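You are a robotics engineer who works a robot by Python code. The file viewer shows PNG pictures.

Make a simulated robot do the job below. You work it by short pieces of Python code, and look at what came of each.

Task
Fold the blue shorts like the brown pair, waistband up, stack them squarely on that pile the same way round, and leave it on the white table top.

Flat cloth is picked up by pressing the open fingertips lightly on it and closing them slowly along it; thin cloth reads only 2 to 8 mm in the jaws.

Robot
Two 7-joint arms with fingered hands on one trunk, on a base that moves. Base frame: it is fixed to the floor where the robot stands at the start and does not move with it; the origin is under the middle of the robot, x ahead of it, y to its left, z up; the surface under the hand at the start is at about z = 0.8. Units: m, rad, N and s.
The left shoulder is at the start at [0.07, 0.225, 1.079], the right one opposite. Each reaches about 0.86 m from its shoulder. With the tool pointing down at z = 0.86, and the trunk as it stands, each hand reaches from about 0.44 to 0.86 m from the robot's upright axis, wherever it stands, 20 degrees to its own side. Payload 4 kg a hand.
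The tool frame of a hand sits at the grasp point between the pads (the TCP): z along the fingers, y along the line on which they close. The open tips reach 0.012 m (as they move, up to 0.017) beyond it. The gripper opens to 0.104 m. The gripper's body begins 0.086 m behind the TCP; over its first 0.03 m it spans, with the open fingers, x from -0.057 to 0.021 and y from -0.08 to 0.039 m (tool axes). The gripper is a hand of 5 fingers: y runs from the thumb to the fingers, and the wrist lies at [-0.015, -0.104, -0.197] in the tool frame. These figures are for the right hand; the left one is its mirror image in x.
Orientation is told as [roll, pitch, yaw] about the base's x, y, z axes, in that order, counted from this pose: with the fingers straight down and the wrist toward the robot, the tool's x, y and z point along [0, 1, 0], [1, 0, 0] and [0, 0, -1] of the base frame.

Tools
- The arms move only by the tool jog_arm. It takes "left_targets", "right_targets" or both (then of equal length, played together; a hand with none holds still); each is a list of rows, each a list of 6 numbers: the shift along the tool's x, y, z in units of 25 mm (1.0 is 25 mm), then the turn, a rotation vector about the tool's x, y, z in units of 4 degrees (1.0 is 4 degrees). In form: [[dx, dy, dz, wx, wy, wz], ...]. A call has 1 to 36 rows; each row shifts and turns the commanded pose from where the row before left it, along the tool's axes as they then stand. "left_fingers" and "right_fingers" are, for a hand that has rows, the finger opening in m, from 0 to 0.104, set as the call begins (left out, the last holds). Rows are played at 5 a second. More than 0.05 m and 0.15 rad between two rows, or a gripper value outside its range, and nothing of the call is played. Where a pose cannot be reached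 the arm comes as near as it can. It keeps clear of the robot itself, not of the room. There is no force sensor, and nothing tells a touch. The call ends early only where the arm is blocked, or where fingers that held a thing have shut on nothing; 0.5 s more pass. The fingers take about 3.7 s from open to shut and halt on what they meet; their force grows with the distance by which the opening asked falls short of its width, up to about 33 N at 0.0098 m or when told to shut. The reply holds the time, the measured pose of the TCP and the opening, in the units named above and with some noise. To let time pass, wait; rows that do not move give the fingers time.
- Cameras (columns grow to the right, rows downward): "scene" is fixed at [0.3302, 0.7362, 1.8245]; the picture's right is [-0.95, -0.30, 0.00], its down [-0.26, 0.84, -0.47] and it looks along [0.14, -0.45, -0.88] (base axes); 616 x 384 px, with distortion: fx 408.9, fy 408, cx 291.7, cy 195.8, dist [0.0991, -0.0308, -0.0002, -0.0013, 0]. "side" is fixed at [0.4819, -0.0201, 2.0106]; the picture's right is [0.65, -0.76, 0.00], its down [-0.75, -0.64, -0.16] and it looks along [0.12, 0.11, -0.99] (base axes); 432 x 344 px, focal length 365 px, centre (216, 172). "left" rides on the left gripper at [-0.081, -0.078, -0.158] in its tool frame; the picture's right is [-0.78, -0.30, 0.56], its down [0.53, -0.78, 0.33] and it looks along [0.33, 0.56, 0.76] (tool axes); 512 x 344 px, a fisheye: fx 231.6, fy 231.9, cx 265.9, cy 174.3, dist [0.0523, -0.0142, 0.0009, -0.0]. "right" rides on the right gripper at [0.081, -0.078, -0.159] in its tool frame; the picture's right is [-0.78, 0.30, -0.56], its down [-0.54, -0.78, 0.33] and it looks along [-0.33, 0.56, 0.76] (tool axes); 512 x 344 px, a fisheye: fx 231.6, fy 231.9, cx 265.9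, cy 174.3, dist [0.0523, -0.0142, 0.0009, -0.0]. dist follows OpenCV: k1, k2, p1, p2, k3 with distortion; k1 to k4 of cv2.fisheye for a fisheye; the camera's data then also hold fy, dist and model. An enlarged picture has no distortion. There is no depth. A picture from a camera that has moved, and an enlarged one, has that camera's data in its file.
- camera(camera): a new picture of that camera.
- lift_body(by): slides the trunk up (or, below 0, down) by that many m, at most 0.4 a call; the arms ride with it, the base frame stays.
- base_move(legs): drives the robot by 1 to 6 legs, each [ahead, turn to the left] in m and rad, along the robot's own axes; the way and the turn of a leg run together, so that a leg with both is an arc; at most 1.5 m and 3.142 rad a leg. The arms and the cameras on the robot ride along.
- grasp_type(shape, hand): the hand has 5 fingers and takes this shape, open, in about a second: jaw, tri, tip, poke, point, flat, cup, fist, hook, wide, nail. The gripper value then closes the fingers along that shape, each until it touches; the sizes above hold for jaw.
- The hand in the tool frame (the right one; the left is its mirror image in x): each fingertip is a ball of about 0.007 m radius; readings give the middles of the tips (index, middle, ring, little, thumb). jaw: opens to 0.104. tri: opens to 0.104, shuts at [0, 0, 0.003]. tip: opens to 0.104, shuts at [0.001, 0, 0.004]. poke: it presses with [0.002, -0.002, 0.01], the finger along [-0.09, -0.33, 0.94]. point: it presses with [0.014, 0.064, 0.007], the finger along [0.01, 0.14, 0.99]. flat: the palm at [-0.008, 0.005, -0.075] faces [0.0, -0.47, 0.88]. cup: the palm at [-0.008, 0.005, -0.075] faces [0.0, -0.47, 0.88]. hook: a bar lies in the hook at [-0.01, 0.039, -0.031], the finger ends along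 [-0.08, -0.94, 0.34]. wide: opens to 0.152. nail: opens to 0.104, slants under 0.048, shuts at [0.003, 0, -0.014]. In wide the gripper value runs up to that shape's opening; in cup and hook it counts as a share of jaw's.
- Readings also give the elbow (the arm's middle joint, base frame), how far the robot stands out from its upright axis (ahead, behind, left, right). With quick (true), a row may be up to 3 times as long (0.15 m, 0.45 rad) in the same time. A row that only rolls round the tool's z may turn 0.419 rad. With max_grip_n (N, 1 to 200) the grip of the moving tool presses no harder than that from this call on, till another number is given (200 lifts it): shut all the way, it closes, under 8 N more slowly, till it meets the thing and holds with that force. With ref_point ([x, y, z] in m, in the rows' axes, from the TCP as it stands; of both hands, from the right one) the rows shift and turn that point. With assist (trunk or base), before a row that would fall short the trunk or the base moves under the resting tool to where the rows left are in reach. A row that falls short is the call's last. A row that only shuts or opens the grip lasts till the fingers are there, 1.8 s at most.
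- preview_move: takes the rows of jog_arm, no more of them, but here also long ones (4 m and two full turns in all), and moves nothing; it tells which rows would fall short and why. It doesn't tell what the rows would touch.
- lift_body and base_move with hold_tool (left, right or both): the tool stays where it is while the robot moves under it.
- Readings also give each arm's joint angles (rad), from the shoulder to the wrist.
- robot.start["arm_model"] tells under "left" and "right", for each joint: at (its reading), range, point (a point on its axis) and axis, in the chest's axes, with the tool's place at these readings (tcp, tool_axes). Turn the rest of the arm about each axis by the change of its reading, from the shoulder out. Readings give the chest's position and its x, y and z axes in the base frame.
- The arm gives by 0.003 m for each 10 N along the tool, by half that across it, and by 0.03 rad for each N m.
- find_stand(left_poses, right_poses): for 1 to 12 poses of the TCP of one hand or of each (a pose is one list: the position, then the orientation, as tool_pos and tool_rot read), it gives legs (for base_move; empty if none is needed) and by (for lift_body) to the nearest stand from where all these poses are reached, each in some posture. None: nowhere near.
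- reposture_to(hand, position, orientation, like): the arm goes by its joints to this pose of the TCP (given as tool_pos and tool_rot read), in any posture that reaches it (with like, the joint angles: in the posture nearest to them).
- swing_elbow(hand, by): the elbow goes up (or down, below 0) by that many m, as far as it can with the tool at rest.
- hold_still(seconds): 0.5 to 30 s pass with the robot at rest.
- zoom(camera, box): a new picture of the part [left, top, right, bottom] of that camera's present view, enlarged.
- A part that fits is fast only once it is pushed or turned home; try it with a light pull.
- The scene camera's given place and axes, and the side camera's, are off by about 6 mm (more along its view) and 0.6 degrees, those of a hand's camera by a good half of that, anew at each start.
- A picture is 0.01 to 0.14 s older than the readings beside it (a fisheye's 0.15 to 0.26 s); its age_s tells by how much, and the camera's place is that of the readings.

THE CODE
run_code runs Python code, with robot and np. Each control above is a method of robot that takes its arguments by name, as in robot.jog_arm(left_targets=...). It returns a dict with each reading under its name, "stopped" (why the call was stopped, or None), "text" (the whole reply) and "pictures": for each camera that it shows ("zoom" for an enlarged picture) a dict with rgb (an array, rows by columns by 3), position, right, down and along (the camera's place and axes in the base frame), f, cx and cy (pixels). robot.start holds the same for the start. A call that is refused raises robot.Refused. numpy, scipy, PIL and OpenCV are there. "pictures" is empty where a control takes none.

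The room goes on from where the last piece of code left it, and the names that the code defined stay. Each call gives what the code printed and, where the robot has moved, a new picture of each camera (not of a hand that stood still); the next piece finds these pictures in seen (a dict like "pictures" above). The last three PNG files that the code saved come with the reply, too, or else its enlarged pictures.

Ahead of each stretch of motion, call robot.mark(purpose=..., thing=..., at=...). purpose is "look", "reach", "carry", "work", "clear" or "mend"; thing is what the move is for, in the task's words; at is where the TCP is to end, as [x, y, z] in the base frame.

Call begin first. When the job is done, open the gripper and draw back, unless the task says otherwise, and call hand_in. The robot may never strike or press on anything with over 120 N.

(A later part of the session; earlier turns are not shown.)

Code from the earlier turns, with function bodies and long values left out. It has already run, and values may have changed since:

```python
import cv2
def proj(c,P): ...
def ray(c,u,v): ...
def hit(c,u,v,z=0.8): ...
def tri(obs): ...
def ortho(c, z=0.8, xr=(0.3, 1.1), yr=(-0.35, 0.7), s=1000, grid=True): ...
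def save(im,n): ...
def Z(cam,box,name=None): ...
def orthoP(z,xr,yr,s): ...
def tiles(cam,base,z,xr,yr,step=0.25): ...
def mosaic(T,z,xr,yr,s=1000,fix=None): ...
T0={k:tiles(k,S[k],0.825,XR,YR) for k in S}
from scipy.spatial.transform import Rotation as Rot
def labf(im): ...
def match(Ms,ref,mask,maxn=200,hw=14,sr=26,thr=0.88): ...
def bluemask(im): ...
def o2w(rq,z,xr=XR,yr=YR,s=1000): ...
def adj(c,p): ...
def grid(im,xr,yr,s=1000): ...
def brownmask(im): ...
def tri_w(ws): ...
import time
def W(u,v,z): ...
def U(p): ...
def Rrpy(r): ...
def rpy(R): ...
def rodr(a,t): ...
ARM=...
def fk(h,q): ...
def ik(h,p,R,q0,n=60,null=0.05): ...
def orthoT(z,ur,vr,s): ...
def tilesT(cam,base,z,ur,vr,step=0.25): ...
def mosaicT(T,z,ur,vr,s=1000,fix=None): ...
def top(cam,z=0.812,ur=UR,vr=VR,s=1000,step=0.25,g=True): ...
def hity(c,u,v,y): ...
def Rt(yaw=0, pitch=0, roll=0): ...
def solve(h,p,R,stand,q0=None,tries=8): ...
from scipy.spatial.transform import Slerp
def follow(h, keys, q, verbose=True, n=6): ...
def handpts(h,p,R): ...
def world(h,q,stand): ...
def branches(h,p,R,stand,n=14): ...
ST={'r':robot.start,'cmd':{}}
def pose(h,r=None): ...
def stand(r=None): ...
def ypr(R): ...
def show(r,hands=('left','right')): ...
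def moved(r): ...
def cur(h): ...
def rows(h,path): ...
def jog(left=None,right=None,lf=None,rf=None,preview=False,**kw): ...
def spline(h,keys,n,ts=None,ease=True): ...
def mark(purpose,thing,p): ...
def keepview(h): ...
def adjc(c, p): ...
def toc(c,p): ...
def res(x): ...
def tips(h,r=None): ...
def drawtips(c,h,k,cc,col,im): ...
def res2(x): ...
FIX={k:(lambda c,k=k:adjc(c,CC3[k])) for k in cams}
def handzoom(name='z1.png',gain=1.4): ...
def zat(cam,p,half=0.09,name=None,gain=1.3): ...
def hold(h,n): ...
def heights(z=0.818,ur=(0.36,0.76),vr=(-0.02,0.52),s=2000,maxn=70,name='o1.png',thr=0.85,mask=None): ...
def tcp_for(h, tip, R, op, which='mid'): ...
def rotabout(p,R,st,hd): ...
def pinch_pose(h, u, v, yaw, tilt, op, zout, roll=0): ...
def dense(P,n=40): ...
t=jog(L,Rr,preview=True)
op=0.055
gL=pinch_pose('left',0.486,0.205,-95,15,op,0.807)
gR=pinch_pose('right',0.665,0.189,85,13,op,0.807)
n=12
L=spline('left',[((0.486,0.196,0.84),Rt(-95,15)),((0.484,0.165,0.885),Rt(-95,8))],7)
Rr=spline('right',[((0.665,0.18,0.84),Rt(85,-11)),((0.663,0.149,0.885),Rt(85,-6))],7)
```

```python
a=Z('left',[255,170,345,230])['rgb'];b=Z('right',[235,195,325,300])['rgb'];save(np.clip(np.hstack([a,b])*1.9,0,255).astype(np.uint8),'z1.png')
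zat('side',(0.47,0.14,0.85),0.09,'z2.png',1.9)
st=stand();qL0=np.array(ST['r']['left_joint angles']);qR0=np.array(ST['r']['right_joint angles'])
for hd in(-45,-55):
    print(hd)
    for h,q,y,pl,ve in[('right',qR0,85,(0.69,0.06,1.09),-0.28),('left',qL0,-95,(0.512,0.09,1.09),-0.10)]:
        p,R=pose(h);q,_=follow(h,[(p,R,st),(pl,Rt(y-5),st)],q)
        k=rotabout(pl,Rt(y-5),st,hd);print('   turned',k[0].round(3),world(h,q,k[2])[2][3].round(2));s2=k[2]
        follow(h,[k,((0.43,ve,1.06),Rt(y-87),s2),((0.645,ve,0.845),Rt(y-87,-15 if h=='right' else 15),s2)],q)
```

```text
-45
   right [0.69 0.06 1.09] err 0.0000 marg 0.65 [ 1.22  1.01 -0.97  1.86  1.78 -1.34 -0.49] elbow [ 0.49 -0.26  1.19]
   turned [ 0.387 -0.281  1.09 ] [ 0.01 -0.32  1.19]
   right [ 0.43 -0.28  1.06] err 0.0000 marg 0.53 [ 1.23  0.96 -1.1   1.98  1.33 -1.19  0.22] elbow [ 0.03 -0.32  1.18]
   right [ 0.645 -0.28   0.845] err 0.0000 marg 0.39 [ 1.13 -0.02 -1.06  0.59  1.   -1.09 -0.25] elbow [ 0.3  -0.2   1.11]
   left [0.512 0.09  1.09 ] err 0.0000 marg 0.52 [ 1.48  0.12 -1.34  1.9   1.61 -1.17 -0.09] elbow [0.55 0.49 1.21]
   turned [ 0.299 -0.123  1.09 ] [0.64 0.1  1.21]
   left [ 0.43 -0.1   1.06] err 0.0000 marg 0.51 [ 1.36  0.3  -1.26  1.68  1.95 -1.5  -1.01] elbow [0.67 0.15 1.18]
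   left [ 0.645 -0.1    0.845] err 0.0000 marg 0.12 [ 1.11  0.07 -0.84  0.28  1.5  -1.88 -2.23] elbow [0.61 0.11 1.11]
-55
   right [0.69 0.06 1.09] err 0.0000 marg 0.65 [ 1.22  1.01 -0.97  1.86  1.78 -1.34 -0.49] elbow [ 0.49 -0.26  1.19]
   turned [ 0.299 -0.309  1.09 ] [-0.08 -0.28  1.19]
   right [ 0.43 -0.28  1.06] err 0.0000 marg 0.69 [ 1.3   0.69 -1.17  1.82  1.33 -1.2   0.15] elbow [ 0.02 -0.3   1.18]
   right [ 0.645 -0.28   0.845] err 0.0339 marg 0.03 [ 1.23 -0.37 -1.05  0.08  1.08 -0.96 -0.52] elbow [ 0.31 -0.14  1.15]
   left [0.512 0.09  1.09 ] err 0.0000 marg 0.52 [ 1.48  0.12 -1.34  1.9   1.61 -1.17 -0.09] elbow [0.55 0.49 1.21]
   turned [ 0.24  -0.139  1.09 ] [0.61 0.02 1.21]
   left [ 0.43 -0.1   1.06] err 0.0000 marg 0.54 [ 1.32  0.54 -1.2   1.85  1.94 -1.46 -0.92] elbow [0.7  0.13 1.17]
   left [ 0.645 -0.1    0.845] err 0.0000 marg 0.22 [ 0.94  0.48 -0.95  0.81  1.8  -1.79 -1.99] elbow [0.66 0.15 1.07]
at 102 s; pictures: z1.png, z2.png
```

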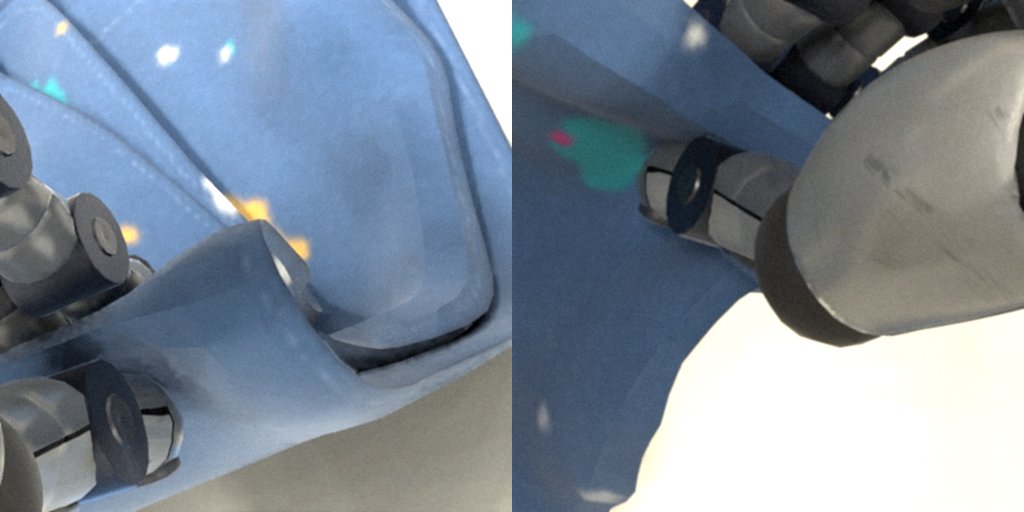

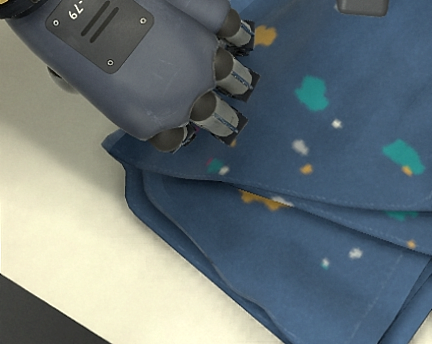

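```python
def track(h,q,path,st,null=0.0):
    ub,vb,hd,zc=st;Rb=Rot.from_euler('z',hd,degrees=True).as_matrix();o=np.array([ub,vb,zc]);out=[]
    for p,R in path:
        q,e,pts=ik(h,Rb.T@(np.array(p)-o),Rb.T@R,q,n=14,null=null);out.append((q.copy(),e,pts@Rb.T+o))
    return out
def lin(keys,n=12):
    P=[]
    for (p0,Ra),(p1,Rb_) in zip(keys[:-1],keys[1:]):
        sl=Slerp([0,1],Rot.from_matrix([Ra,Rb_]))
        P+=[((1-t)*np.array(p0)+t*np.array(p1),sl(t).as_matrix()) for t in np.linspace(0,1,n+1)[1:]]
    return P
st=stand()
tests=[('right',[1.28,.69,-1.27,1.82,1.69,-.96,-.41],[((0.675,0.237,1.038),Rt(87,10)),((0.673,0.198,1.019),Rt(86,13)),((0.6655,0.0335,0.8526),Rt(84,28))],[.52,1.05,-.94,1.52,2.39,-.89,-1.67]),
('right',[.82,1.19,-1.16,1.68,1.88,-.95,-1.15],[((0.67,-0.043,0.866),Rt(84,0)),((0.67,0.02,0.895),Rt(84,-3)),((0.667,0.195,0.88),Rt(85,-11))],[1.06,.6,-1.34,1.71,1.29,-1.13,-.34]),
('left',[1.17,.48,-1.09,2.11,1.48,-1.45,-.16],[((0.5455,0.243,1.047),Rt(-90,-6)),((0.539,0.198,1.027),Rt(-90,-8)),((0.532,0.025,0.856),Rt(-91,-20))],[1.06,-.26,-1.59,1.35,1.09,-1.28,-.1]),
('right',[1.1,.71,-1.28,2.01,.93,-1.12,.52],[((0.676,0.2,0.962),Rt(50,0)),((0.684,0.448,0.867),Rt(87,-6)),((0.686,0.464,0.814),Rt(87,-6))],[1.08,-.26,-1.44,.68,1.37,-.88,-.58])]
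for h,q0,k,q1 in tests:
    print(h,'real',np.array(q1),'min-norm',track(h,np.array(q0),lin(k),st)[-1][0].round(2))
```

```text
right real [ 0.52  1.05 -0.94  1.52  2.39 -0.89 -1.67] min-norm [ 0.53  1.06 -0.97  1.54  2.41 -0.87 -1.69]
right real [ 1.06  0.6  -1.34  1.71  1.29 -1.13 -0.34] min-norm [ 1.06  0.6  -1.35  1.72  1.29 -1.12 -0.33]
left real [ 1.06 -0.26 -1.59  1.35  1.09 -1.28 -0.1 ] min-norm [ 1.03 -0.26 -1.56  1.35  1.05 -1.31 -0.1 ]
right real [ 1.08 -0.26 -1.44  0.68  1.37 -0.88 -0.58] min-norm [ 1.07 -0.25 -1.42  0.71  1.33 -0.89 -0.56]
at 102 s; pictures: none, as the robot has not moved
```

```python
def swing(h,q,dz):
    q=q.copy();t0,R0_,pts,axs=fk(h,q);z1=pts[3][2]+dz
    for i in range(200):
        t,R,pts,axs=fk(h,q)
        if abs(pts[3][2]-z1)<0.002:break
        J=np.vstack([np.cross(axs,t-pts).T,axs.T]);n=np.linalg.svd(J)[2][-1]
        d=fk(h,q+1e-4*n)[2][3][2]-pts[3][2]
        q=q+0.01*n*np.sign(d*(z1-pts[3][2]));q,_,_=ik(h,t0,R0_,q,n=3,null=0)
    return q
def wallgap(h,q,st):
    p,R,pts=world(h,q,st);return min(pts[3][1]-0.058,pts[5][1]-0.05,handpts(h,p,R)[:,1].min())+0.395
def rep(h,tr,st,nm):
    m=ARM[h];Q=np.array([a[0] for a in tr]);marg=np.minimum(Q-m['rng'][:,0],m['rng'][:,1]-Q).min(0)
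    print('   %s %s err %.4f gap %.3f marg'%(h,nm,max(a[1] for a in tr),min(wallgap(h,a[0],st) for a in tr)),marg.round(2),'q',Q[-1].round(2),'elb',tr[-1][2][3].round(2))
    return Q[-1]
def simcarry(hd,dz,LP,fwd=0.0,tiltL=5,yawL=-178,yawR=-5):
    for h,q,pl,Rl,ve,ye,te in[('right',qR0,LP[1],Rt(85,0),-0.275,yawR,-10),('left',qL0,LP[0],Rt(-95,0),-0.098,yawL,tiltL)]:
        q=rep(h,track(h,q,lin([pose(h),(pl,Rl)]),st),st,'lift')
        if h=='right' and dz:q=swing(h,q,dz)
        g=min(wallgap(h,q,(st[0],st[1],a,st[3])) for a in np.linspace(st[2],hd,20))
        k=rotabout(pl,Rl,st,hd);d=fwd*np.array([np.cos(np.radians(hd)),np.sin(np.radians(hd)),0]);s2=(st[0]+d[0],st[1]+d[1],hd,st[3])
        print('   turn gap %.3f'%min(g,wallgap(h,q,s2)),(k[0]+d).round(3),q.round(2))
        q=rep(h,track(h,q,lin([(k[0]+d,k[1]),((0.425,ve,1.06),Rt(ye,0))]),s2),s2,'over')
        q=rep(h,track(h,q,lin([((0.425,ve,1.06),Rt(ye,0)),((0.645,ve,0.85),Rt(ye,te))]),s2),s2,'down')
for hd,dz in[(-45,0),(-45,-0.08),(-48,-0.12)]:
    print(hd,dz);simcarry(hd,dz,[(0.487,0.205,1.075),(0.665,0.19,1.075)])
```

```text
-45 0
   right lift err 0.0000 gap 0.135 marg [1.66 1.12 1.27 0.61 1.24 0.76 2.55] q [ 1.31  0.72 -1.13  1.89  1.63 -1.25 -0.27] elb [ 0.55 -0.19  1.18]
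   turn gap 0.006 [ 0.472 -0.18   1.075] [ 1.31  0.72 -1.13  1.89  1.63 -1.25 -0.27]
   right over err 0.0000 gap 0.009 marg [1.66 1.15 1.43 0.49 1.26 0.77 2.69] q [ 1.26  0.99 -1.14  2.03  1.3  -1.18  0.31] elb [ 0.02 -0.32  1.19]
   right down err 0.0000 gap 0.011 marg [1.72 0.52 1.22 0.54 1.61 0.83 2.68] q [ 1.17  0.12 -1.34  0.82  1.17 -0.95 -0.02] elb [ 0.27 -0.23  1.12]
   left lift err 0.0000 gap 0.490 marg [1.6  0.89 1.04 0.26 1.27 0.8  2.75] q [ 1.37  0.49 -1.26  2.25  1.59 -1.2  -0.04] elb [0.51 0.61 1.19]
   turn gap 0.274 [ 0.372 -0.032  1.075] [ 1.37  0.49 -1.26  2.25  1.59 -1.2  -0.04]
   left over err 0.0000 gap 0.236 marg [1.6  0.72 1.31 0.31 0.95 0.54 2.07] q [ 1.34  0.32 -1.24  1.72  1.91 -1.47 -0.93] elb [0.67 0.15 1.17]
   left down err 0.0000 gap 0.236 marg [1.66 0.73 1.27 0.79 0.96 0.41 1.1 ] q [ 1.12  0.33 -1.29  0.82  1.87 -1.6  -1.91] elb [0.66 0.17 1.11]
-45 -0.08
   right lift err 0.0000 gap 0.135 marg [1.66 1.12 1.27 0.61 1.24 0.76 2.55] q [ 1.31  0.72 -1.13  1.89  1.63 -1.25 -0.27] elb [ 0.55 -0.19  1.18]
   turn gap 0.040 [ 0.472 -0.18   1.075] [ 1.02  0.55 -0.73  1.89  1.42 -1.56 -0.28]
   right over err 0.0000 gap 0.035 marg [1.96 0.97 1.84 0.49 1.46 0.46 2.76] q [ 0.89  0.79 -0.64  2.03  1.15 -1.48  0.2 ] elb [ 0.05 -0.3   1.1 ]
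   right down err 0.0000 gap 0.038 marg [1.94 0.46 1.61 0.54 1.77 0.54 2.81] q [ 1.03  0.06 -0.96  0.82  0.86 -1.09 -0.12] elb [ 0.27 -0.21  1.08]
   left lift err 0.0000 gap 0.490 marg [1.6  0.89 1.04 0.26 1.27 0.8  2.75] q [ 1.37  0.49 -1.26  2.25  1.59 -1.2  -0.04] elb [0.51 0.61 1.19]
   turn gap 0.274 [ 0.372 -0.032  1.075] [ 1.37  0.49 -1.26  2.25  1.59 -1.2  -0.04]
   left over err 0.0000 gap 0.236 marg [1.6  0.72 1.31 0.31 0.95 0.54 2.07] q [ 1.34  0.32 -1.24  1.72  1.91 -1.47 -0.93] elb [0.67 0.15 1.17]
   left down err 0.0000 gap 0.236 marg [1.66 0.73 1.27 0.79 0.96 0.41 1.1 ] q [ 1.12  0.33 -1.29  0.82  1.87 -1.6  -1.91] elb [0.66 0.17 1.11]
-48 -0.12
   right lift err 0.0000 gap 0.135 marg [1.66 1.12 1.27 0.61 1.24 0.76 2.55] q [ 1.31  0.72 -1.13  1.89  1.63 -1.25 -0.27] elb [ 0.55 -0.19  1.18]
   turn gap 0.072 [ 0.452 -0.195  1.075] [ 0.9   0.4  -0.54  1.89  1.29 -1.74 -0.32]
   right over err 0.0000 gap 0.056 marg [1.95 0.82 2.04 0.53 1.59 0.27 2.71] q [ 0.79  0.54 -0.45  1.98  1.   -1.68  0.07] elb [ 0.09 -0.27  1.05]
   right down err 0.0000 gap 0.055 marg [1.95 0.32 1.79 0.59 1.91 0.36 2.76] q [ 1.01 -0.08 -0.78  0.7   0.71 -1.11 -0.24] elb [ 0.28 -0.18  1.08]
   left lift err 0.0000 gap 0.490 marg [1.6  0.89 1.04 0.26 1.27 0.8  2.75] q [ 1.37  0.49 -1.26  2.25  1.59 -1.2  -0.04] elb [0.51 0.61 1.19]
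   turn gap 0.266 [ 0.36  -0.041  1.075] [ 1.37  0.49 -1.26  2.25  1.59 -1.2  -0.04]
   left over err 0.0000 gap 0.236 marg [1.6  0.79 1.31 0.3  0.95 0.55 2.1 ] q [ 1.33  0.39 -1.23  1.77  1.91 -1.45 -0.9 ] elb [0.68 0.15 1.17]
   left down err 0.0000 gap 0.236 marg [1.67 0.82 1.29 0.77 0.96 0.43 1.13] q [ 1.09  0.43 -1.27  0.92  1.88 -1.58 -1.87] elb [0.67 0.18 1.1 ]
at 102 s; pictures: none, as the robot has not moved
```

```python
ST['cmd']={}
L=spline('left',[((0.485,0.165,0.96),Rt(-95,3)),((0.487,0.205,1.075),Rt(-95,0))],15);Rr=spline('right',[((0.663,0.149,0.96),Rt(85,-2)),((0.665,0.19,1.075),Rt(85,0))],15)
t=jog(L,Rr,preview=True)
if t.startswith('every row'):
    r=jog(L,Rr)
    r=moved(robot.swing_elbow(hand='right',by=-0.11))
    handzoom('z1.png',1.5);zat('scene',(0.57,0.19,0.95),0.2,'z2.png',1.5);zat('side',(0.57,0.19,0.95),0.22,'z3.png',1.7)
```

```text
every row is in reach
left fingertips at the last pose, as now bent (base frame): [[0.441, 0.276, 1.07], [0.458, 0.276, 1.069], [0.475, 0.282, 1.075], [0.49, 0.281, 1.086], [0.446, 0.295, 1.07]]
right fingertips at the last pose, as now bent (base frame): [[0.621, 0.296, 1.071], [0.64, 0.295, 1.072], [0.655, 0.295, 1.077], [0.67, 0.297, 1.089], [0.628, 0.278, 1.073]]
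t 104.9 stopped None stand [0.182 0.206 6.148 1.241]
  left [0.4873 0.2051 1.0745] ypr [-95.   -0.   -0.1] open 0.0 q [ 1.34  0.48 -1.24  2.24  1.58 -1.23 -0.05] elb [0.5  0.6  1.18]
  right [0.6658 0.1893 1.0763] ypr [84.9  0.3 -0.1] open 0.0 q [ 1.31  0.72 -1.13  1.89  1.63 -1.25 -0.27] elb [ 0.55 -0.19  1.18]
t 106.2 stopped None stand [0.182 0.206 6.148 1.241]
  left [0.4874 0.205  1.0744] ypr [-95.   -0.   -0.1] open 0.0 q [ 1.36  0.49 -1.25  2.24  1.59 -1.21 -0.05] elb [0.5  0.61 1.18]
  right [0.6656 0.1899 1.0757] ypr [84.9  0.5  0. ] open 0.0 q [ 0.93  0.46 -0.59  1.89  1.34 -1.68 -0.31] elb [ 0.54 -0.12  1.07]
at 107 s; pictures: scene, right, left, side, z1.png, z2.png, z3.png
```

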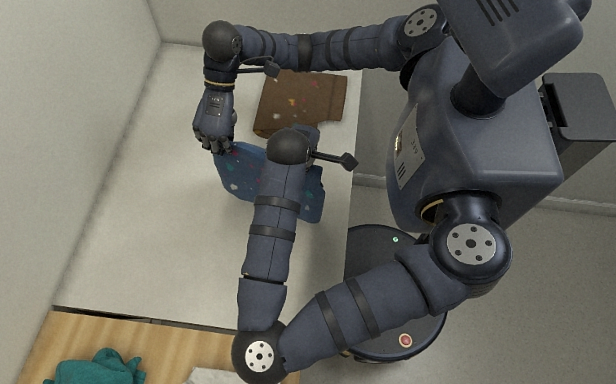

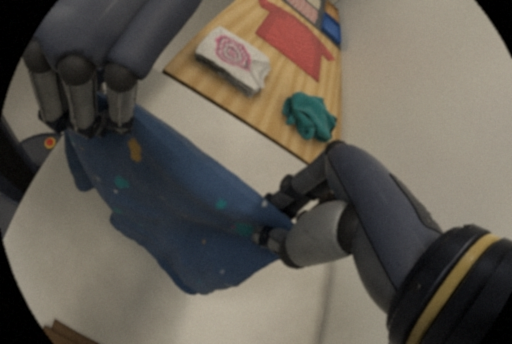

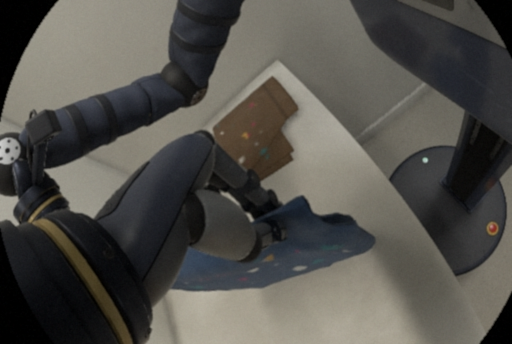

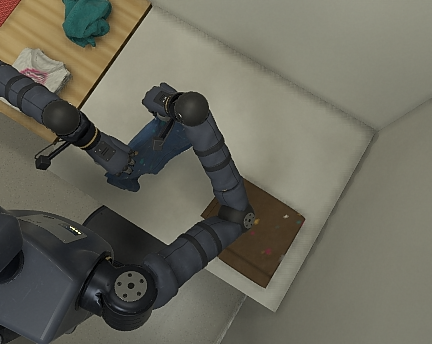

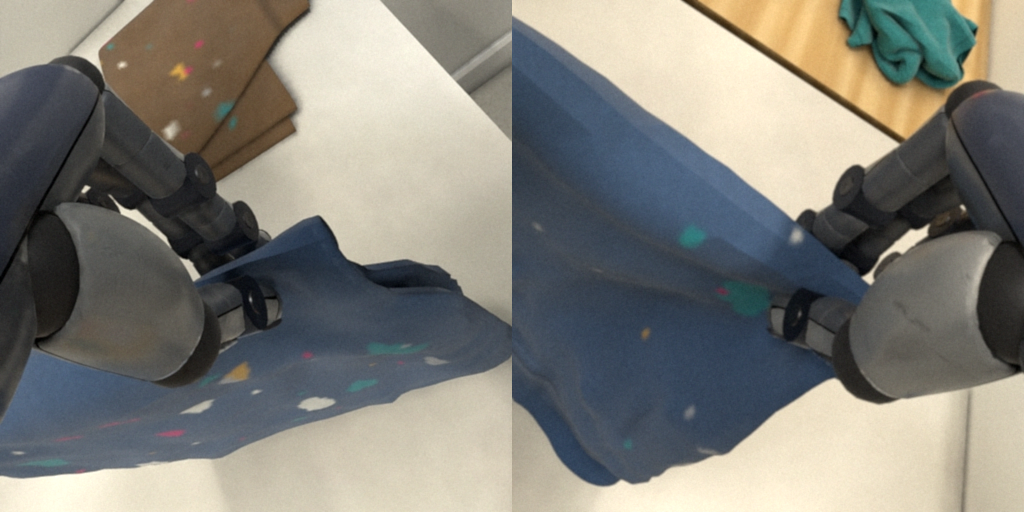

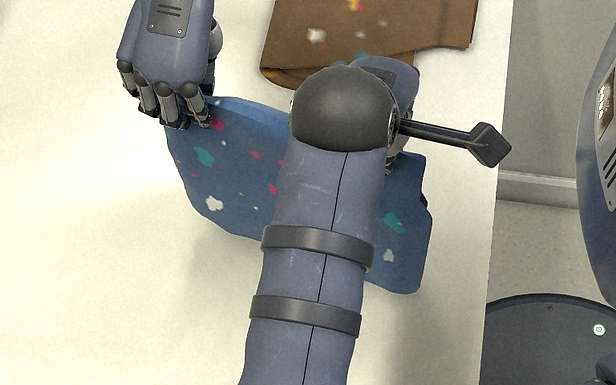

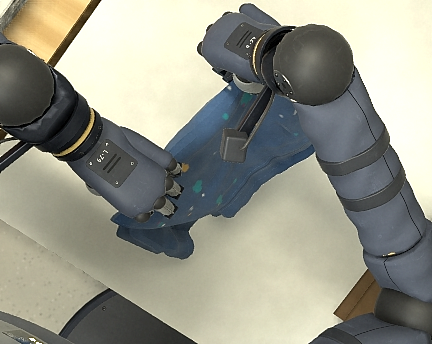

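```python
cR=FIX['right'](Z('right',[60,120,290,330]));save(np.clip(cv2.resize(cR['rgb'],None,fx=2,fy=2,interpolation=cv2.INTER_CUBIC)*1.8,0,255).astype(np.uint8),'z1.png')
cD=zat('side',(0.58,0.19,0.9),0.15);save(np.clip(cv2.resize(cD['rgb'],None,fx=2,fy=2,interpolation=cv2.INTER_CUBIC)*1.9,0,255).astype(np.uint8),'z2.png')
urb,vrb=(0.37,0.72),(-0.38,0.02)
BR0=top('scene',z=0.813,ur=urb,vr=vrb,s=2000,step=0.135,g=False)
BRs=mosaicT([((0,0,0),c) for _,c in T0['scene'] if True][:0]+[((U([x+st_/2,y+st_/2,0])[0]-st_/2,U([x+st_/2,y+st_/2,0])[1]-st_/2,st_),c) for (x,y,st_),c in T0['scene']],0.813,urb,vrb,2000,FIX['scene'])
save(np.hstack([grid(BR0,urb,vrb,2000),grid(BRs,urb,vrb,2000)]),'o3.png')
```

```text
at 108 s; pictures: z1.png, z2.png, o3.png
```

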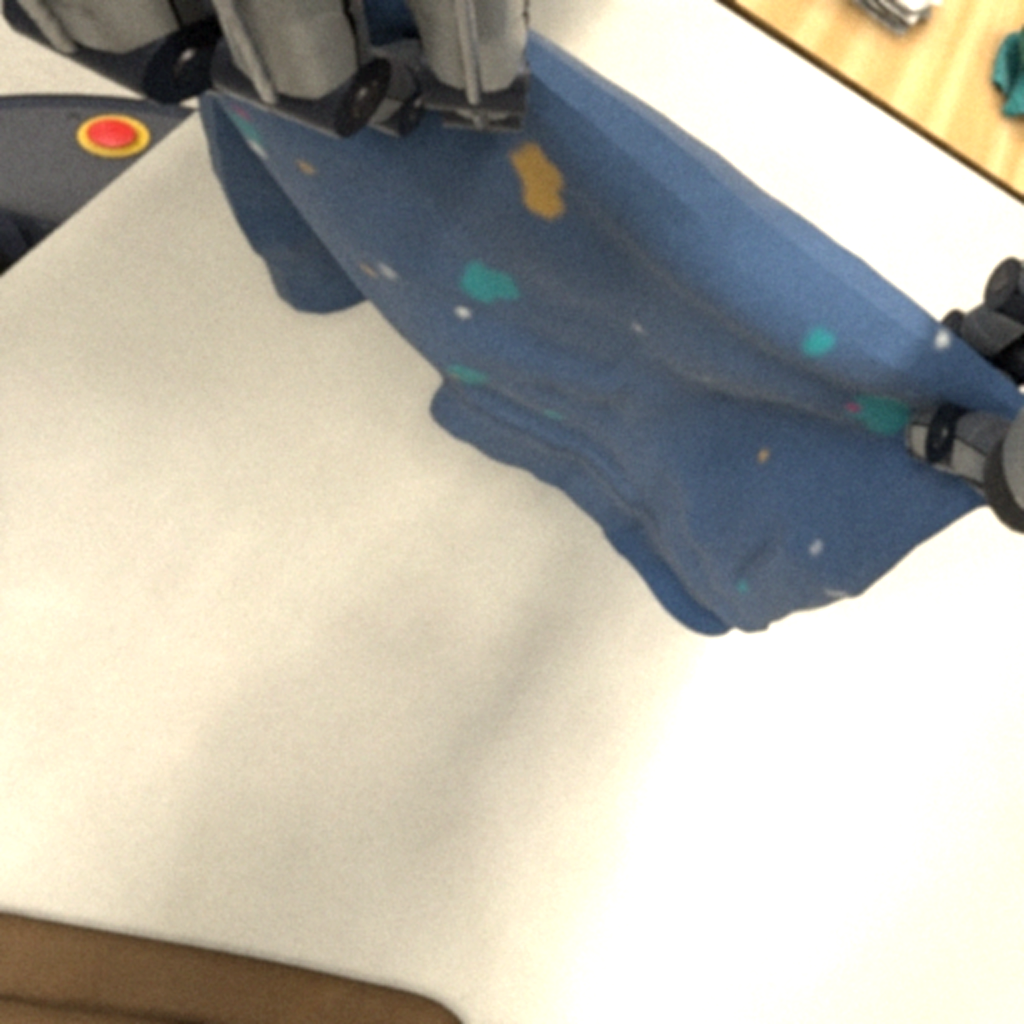

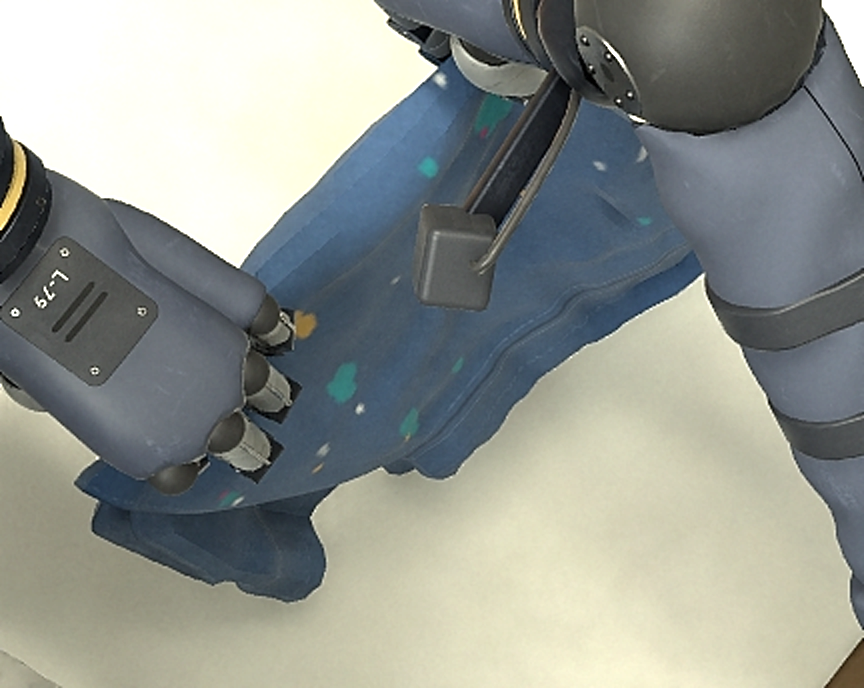

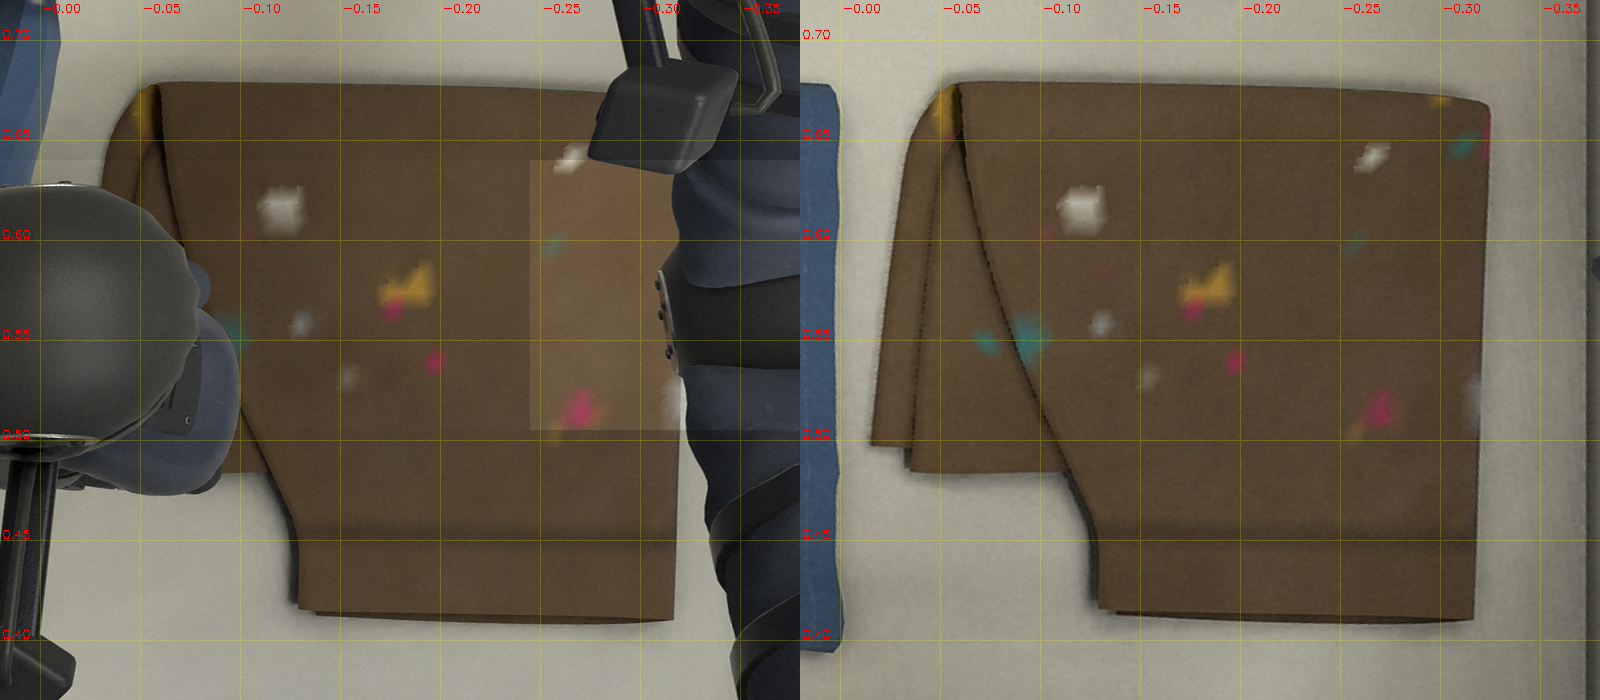

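```python
for nm,a,b in[('teal near waist',(467,374),(410,424)),('teal far',(743,586),(646,221)),('waist corner',(432,412),(440,478)),('hem corner',(320,312),(300,600)),('orange',(540,180),(305,325)),('teal mid',(488,282),(343,383))]:
    q,e=tri([(cR,a[0]/2,a[1]/2),(cD,b[0]/2,b[1]/2)]);print(nm,U(q).round(3),np.round(e,4))
st=stand();qR0=np.array(ST['r']['right_joint angles']);qL0=np.array(ST['r']['left_joint angles'])
print('turn gap',min(wallgap('right',qR0,(st[0],st[1],a,st[3])) for a in np.linspace(st[2],-47,30)))
mark('carry','folded blue shorts',(0.628,-0.28,0.84))
r=moved(robot.base_move(legs=[[0,float(np.radians(-45-st[2]))]]))
```

```text
teal near waist [0.543 0.172 0.932] [0.0013 0.0013]
teal far [0.668 0.13  0.947] [0.0011 0.0011]
waist corner [0.533 0.164 0.864] [0.0013 0.0013]
hem corner [0.455 0.204 0.785] [0.0015 0.0015]
orange [0.546 0.189 1.081] [0.002 0.002]
teal mid [0.539 0.187 0.999] [0.0014 0.0014]
turn gap 0.060151019324702515
t 111.5 stopped None stand [  0.178   0.205 -44.673   1.241]
  left [ 0.3736 -0.0345  1.0742] ypr [-146.    -0.    -0.1] open 0.0 q [ 1.36  0.49 -1.25  2.24  1.59 -1.21 -0.05] elb [0.69 0.21 1.18]
  right [ 0.4736 -0.182   1.0759] ypr [33.9  0.4 -0.2] open 0.0 q [ 0.94  0.46 -0.6   1.89  1.34 -1.68 -0.31] elb [ 0.16 -0.28  1.08]
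at 112 s; pictures: scene, right, left, side
```

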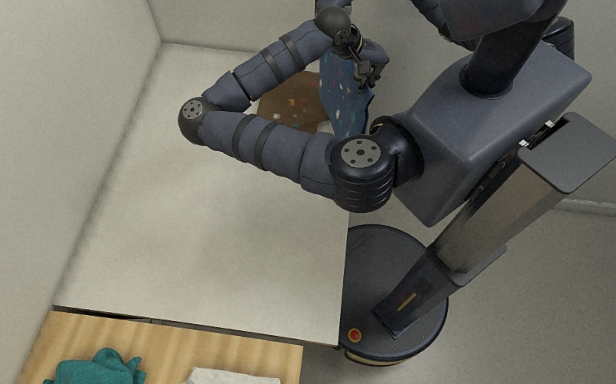

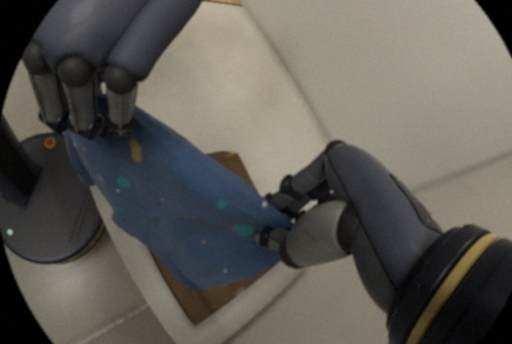

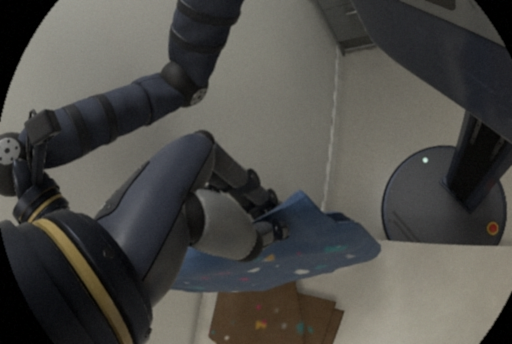

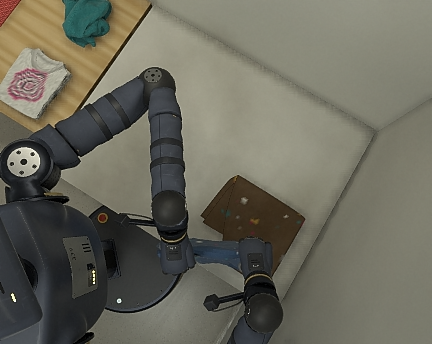

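```python
def pairpath(keys,n,ts=None):
    # keys: (mid point, pair rotation in degrees from now, extra pitch left, extra pitch right)
    (pl,Rl),(pr,Rr_)=cur('left'),cur('right');m0=(pl+pr)/2
    K=np.array([list(m0)+[0,0,0]]+[list(k[0])+list(k[1:]) for k in keys])
    ts=np.r_[0,ts] if ts is not None else np.linspace(0,1,len(K))
    from scipy.interpolate import PchipInterpolator
    s=np.arange(1,n+1)/n;s=0.4*s+0.6*(3*s**2-2*s**3);L=[];R_=[]
    for k in PchipInterpolator(ts,K)(s):
        Rz=Rot.from_euler('z',k[3],degrees=True).as_matrix()
        L.append((k[:3]+Rz@(pl-m0),Rz@Rl@Rot.from_euler('x',-k[4],degrees=True).as_matrix()));R_.append((k[:3]+Rz@(pr-m0),Rz@Rr_@Rot.from_euler('x',-k[5],degrees=True).as_matrix()))
    return L,R_
ST['cmd']={};st=stand()
L,Rr=pairpath([((0.43,-0.191,1.066),-36,0,0)],14)
print(L[-1][0],ypr(L[-1][1]),Rr[-1][0],ypr(Rr[-1][1]))
L2=lin([L[-1],(L[-1][0]+[0.018,0,-0.08],L[-1][1]),(L[-1][0]+[0.2,0,-0.226],Rt(-182,10))],8);R2=lin([Rr[-1],(Rr[-1][0]+[0.018,0,-0.08],Rr[-1][1]),(Rr[-1][0]+[0.2,0,-0.226],Rt(-2,-14))],8)
rep('right',track('right',np.array(ST['r']['right_joint angles']),Rr+R2,st),st,'all');rep('left',track('left',np.array(ST['r']['left_joint angles']),L+L2,st),st,'all')
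t=jog(L+L2,Rr+R2,preview=True)
if t.startswith('every row'):
    r=jog(L,Rr);time.sleep(1)
    cR=FIX['right'](Z('right',[60,120,300,344]));save(np.clip(cv2.resize(cR['rgb'],None,fx=2,fy=2,interpolation=cv2.INTER_CUBIC)*1.8,0,255).astype(np.uint8),'z1.png')
    cL=FIX['left'](Z('left',[150,130,420,344]));save(np.clip(cv2.resize(cL['rgb'],None,fx=2,fy=2,interpolation=cv2.INTER_CUBIC)*1.8,0,255).astype(np.uint8),'z2.png')
    cS=zat('scene',(0.45,-0.19,0.92),0.2);save(np.clip(cv2.resize(cS['rgb'],None,fx=2,fy=2,interpolation=cv2.INTER_CUBIC)*1.6,0,255).astype(np.uint8),'z3.png')
```

```text
[ 0.4329 -0.1019  1.0652] [178.0277  -0.      -0.1146] [ 0.4271 -0.2801  1.0669] [-2.0636  0.4011 -0.1719]
   right all err 0.0000 gap 0.049 marg [1.82 0.42 1.75 0.52 1.53 0.34 2.7 ] q [ 1.    0.02 -0.82  0.76  0.77 -1.18 -0.25] elb [ 0.28 -0.2   1.07]
   left all err 0.0000 gap 0.223 marg [1.61 0.61 1.27 0.3  0.92 0.31 0.92] q [ 1.12  0.21 -1.29  0.59  1.9  -1.7  -2.08] elb [0.63 0.14 1.1 ]
every row is in reach
left fingertips at the last pose, as now bent (base frame): [[0.635, 0.007, 0.835], [0.638, -0.009, 0.835], [0.645, -0.026, 0.84], [0.646, -0.041, 0.851], [0.653, 0.006, 0.833]]
right fingertips at the last pose, as now bent (base frame): [[0.666, -0.171, 0.835], [0.666, -0.188, 0.835], [0.667, -0.205, 0.84], [0.673, -0.219, 0.852], [0.65, -0.179, 0.841]]
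t 118.9 stopped None stand [  0.178   0.205 -44.673   1.24 ]
  left [ 0.4332 -0.1025  1.0644] ypr [177.8   0.2   0.1] open 0.0 q [ 1.34  0.29 -1.21  1.66  1.93 -1.55 -1.02] elb [0.67 0.15 1.17]
  right [ 0.4272 -0.2797  1.066 ] ypr [-2.   0.5 -0.3] open 0.0 q [ 0.81  0.68 -0.47  2.    1.1  -1.61  0.08] elb [ 0.08 -0.29  1.07]
at 120 s; pictures: scene, right, left, side, z1.png, z2.png, z3.png
```

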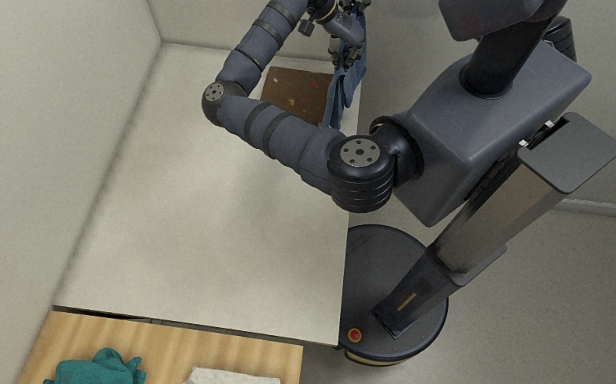

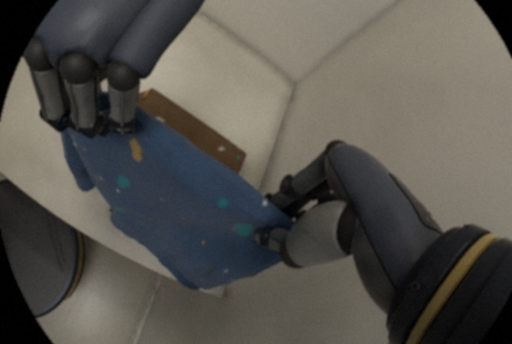

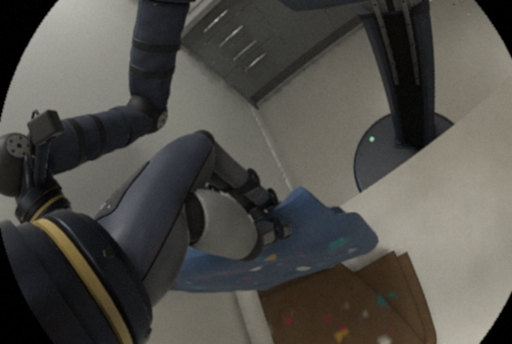

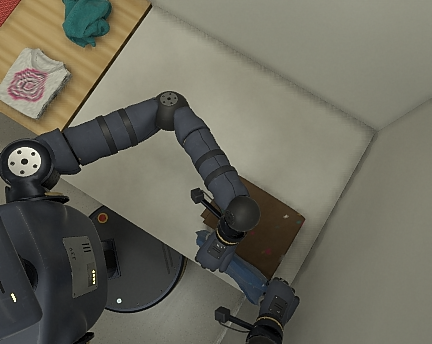

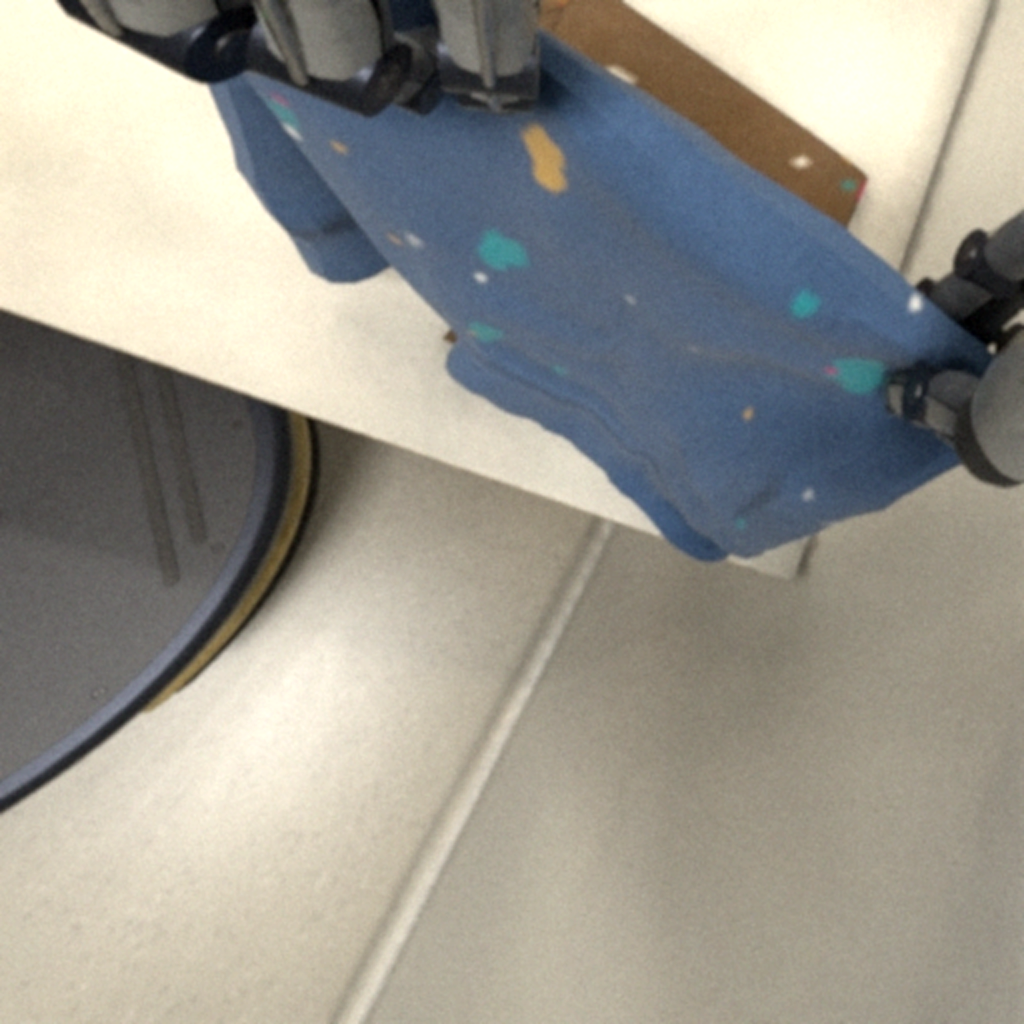

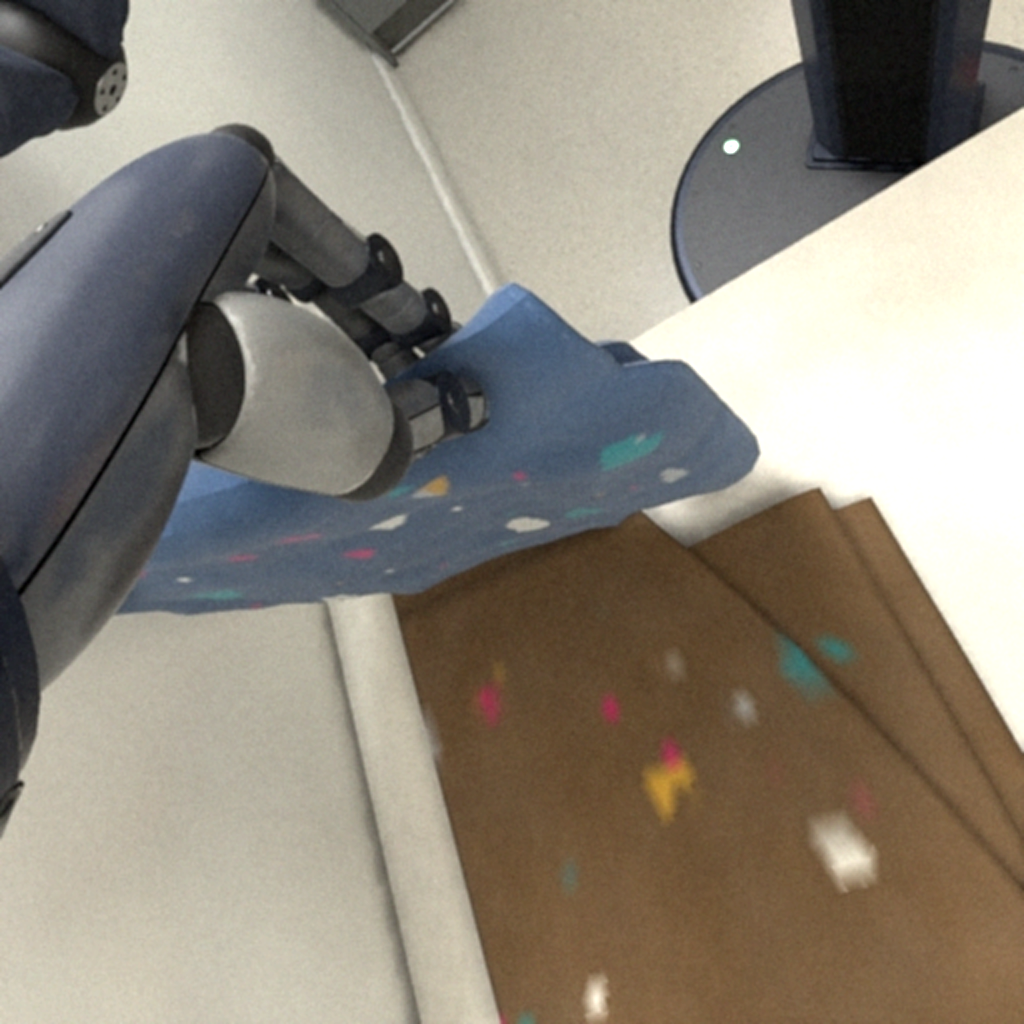

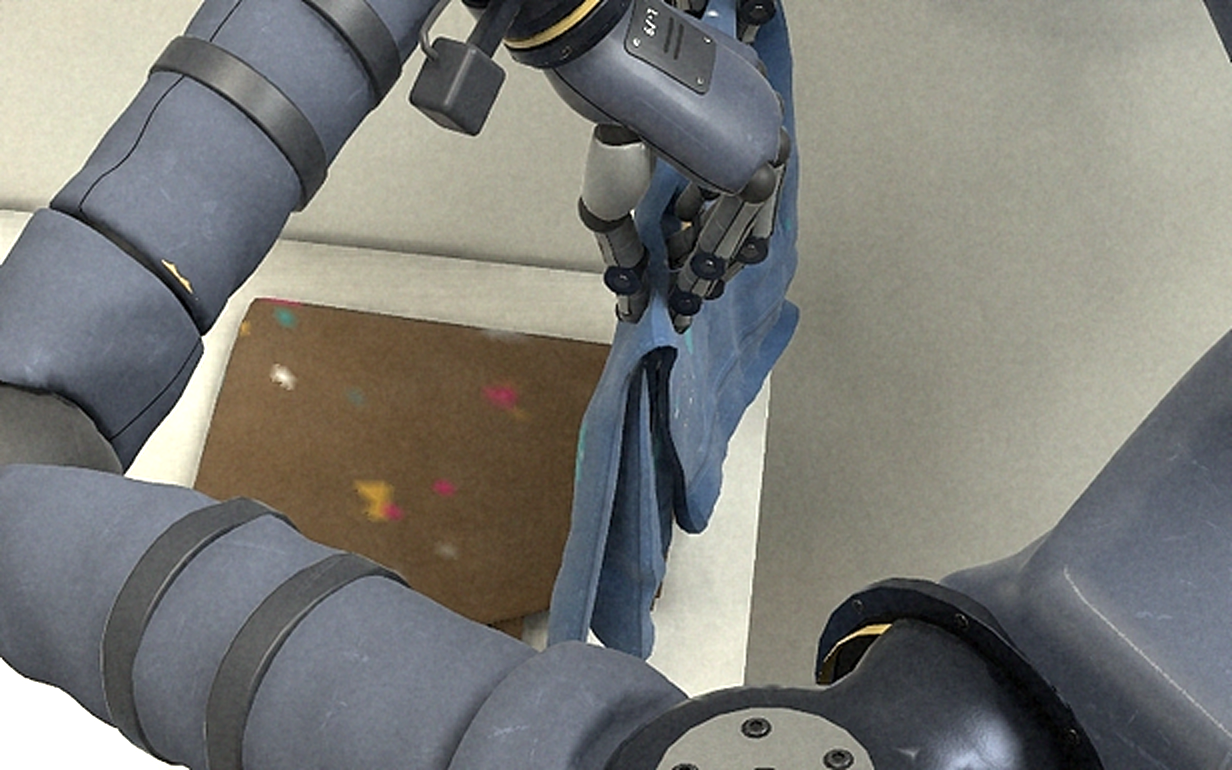

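```python
for nm,a,b in[('waist left',(452,372),(697,532)),('waist right',(712,560),(797,315)),('inner hem corner',(338,282),(640,662))]:
    q,e=tri([(cR,a[0]/2,a[1]/2),(cS,b[0]/2,b[1]/2)]);print(nm,U(q).round(3),np.round(e,4))
q,e=tri([(cL,630/2,450/2),(cS,581/2,455/2)]);print('teal on outer leg',U(q).round(3),e)
for z in(0.86,0.88,0.9):print(z,'outer hem',U(hit(cL,758/2,455/2,z)).round(3),U(hit(cL,420/2,592/2,z)).round(3),U(hit(cL,190/2,613/2,z)).round(3),'scene',U(hit(cS,565/2,640/2,z)).round(3))
```

```text
waist left [ 0.397 -0.152  0.853] [0.0007 0.0007]
waist right [ 0.357 -0.308  0.861] [0.0011 0.0011]
inner hem corner [ 0.419 -0.084  0.826] [0.0004 0.0004]
teal on outer leg [ 0.462 -0.082  0.981] [0.0007033448104281413, 0.0007033448104282603]
0.86 outer hem [ 0.465 -0.055  0.86 ] [ 0.45  -0.265  0.86 ] [ 0.39  -0.469  0.86 ] scene [ 0.46  -0.066  0.86 ]
0.88 outer hem [ 0.468 -0.054  0.88 ] [ 0.454 -0.252  0.88 ] [ 0.397 -0.445  0.88 ] scene [ 0.46  -0.051  0.88 ]
0.9 outer hem [ 0.471 -0.052  0.9  ] [ 0.457 -0.239  0.9  ] [ 0.403 -0.42   0.9  ] scene [ 0.46  -0.035  0.9  ]
at 120 s; pictures: none, as the robot has not moved
```

```python
c1=FIX['right'](Z('right',[50,120,130,210]));im1=np.clip(c1['rgb']*2.3,0,255).astype(np.uint8)
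for p in[(0.468,-0.054,0.88),(0.419,-0.084,0.826),(0.42,-0.05,0.88),(0.462,-0.082,0.981)]:
    uv=proj(c1,W(*p));print(p,uv);cv2.circle(im1,(int(uv[0]),int(uv[1])),4,(255,0,0),1)
save(cv2.resize(im1,None,fx=2,fy=2,interpolation=cv2.INTER_CUBIC),'z1.png')
c2=FIX['scene'](Z('scene',[305,60,375,145]));save(np.clip(cv2.resize(c2['rgb'],None,fx=2,fy=2,interpolation=cv2.INTER_CUBIC)*1.9,0,255).astype(np.uint8),'z2.png')
c3=FIX['side'](Z('side',[180,215,280,310]));save(np.clip(cv2.resize(c3['rgb'],None,fx=2.5,fy=2.5,interpolation=cv2.INTER_CUBIC)*1.9,0,255).astype(np.uint8),'z3.png')
```

```text
(0.468, -0.054, 0.88) [254.0104 170.0604]
(0.419, -0.084, 0.826) [265.5409 371.5169]
(0.42, -0.05, 0.88) [116.9186 271.1036]
(0.462, -0.082, 0.981) [290.3264  69.5982]
at 120 s; pictures: z1.png, z2.png, z3.png
```

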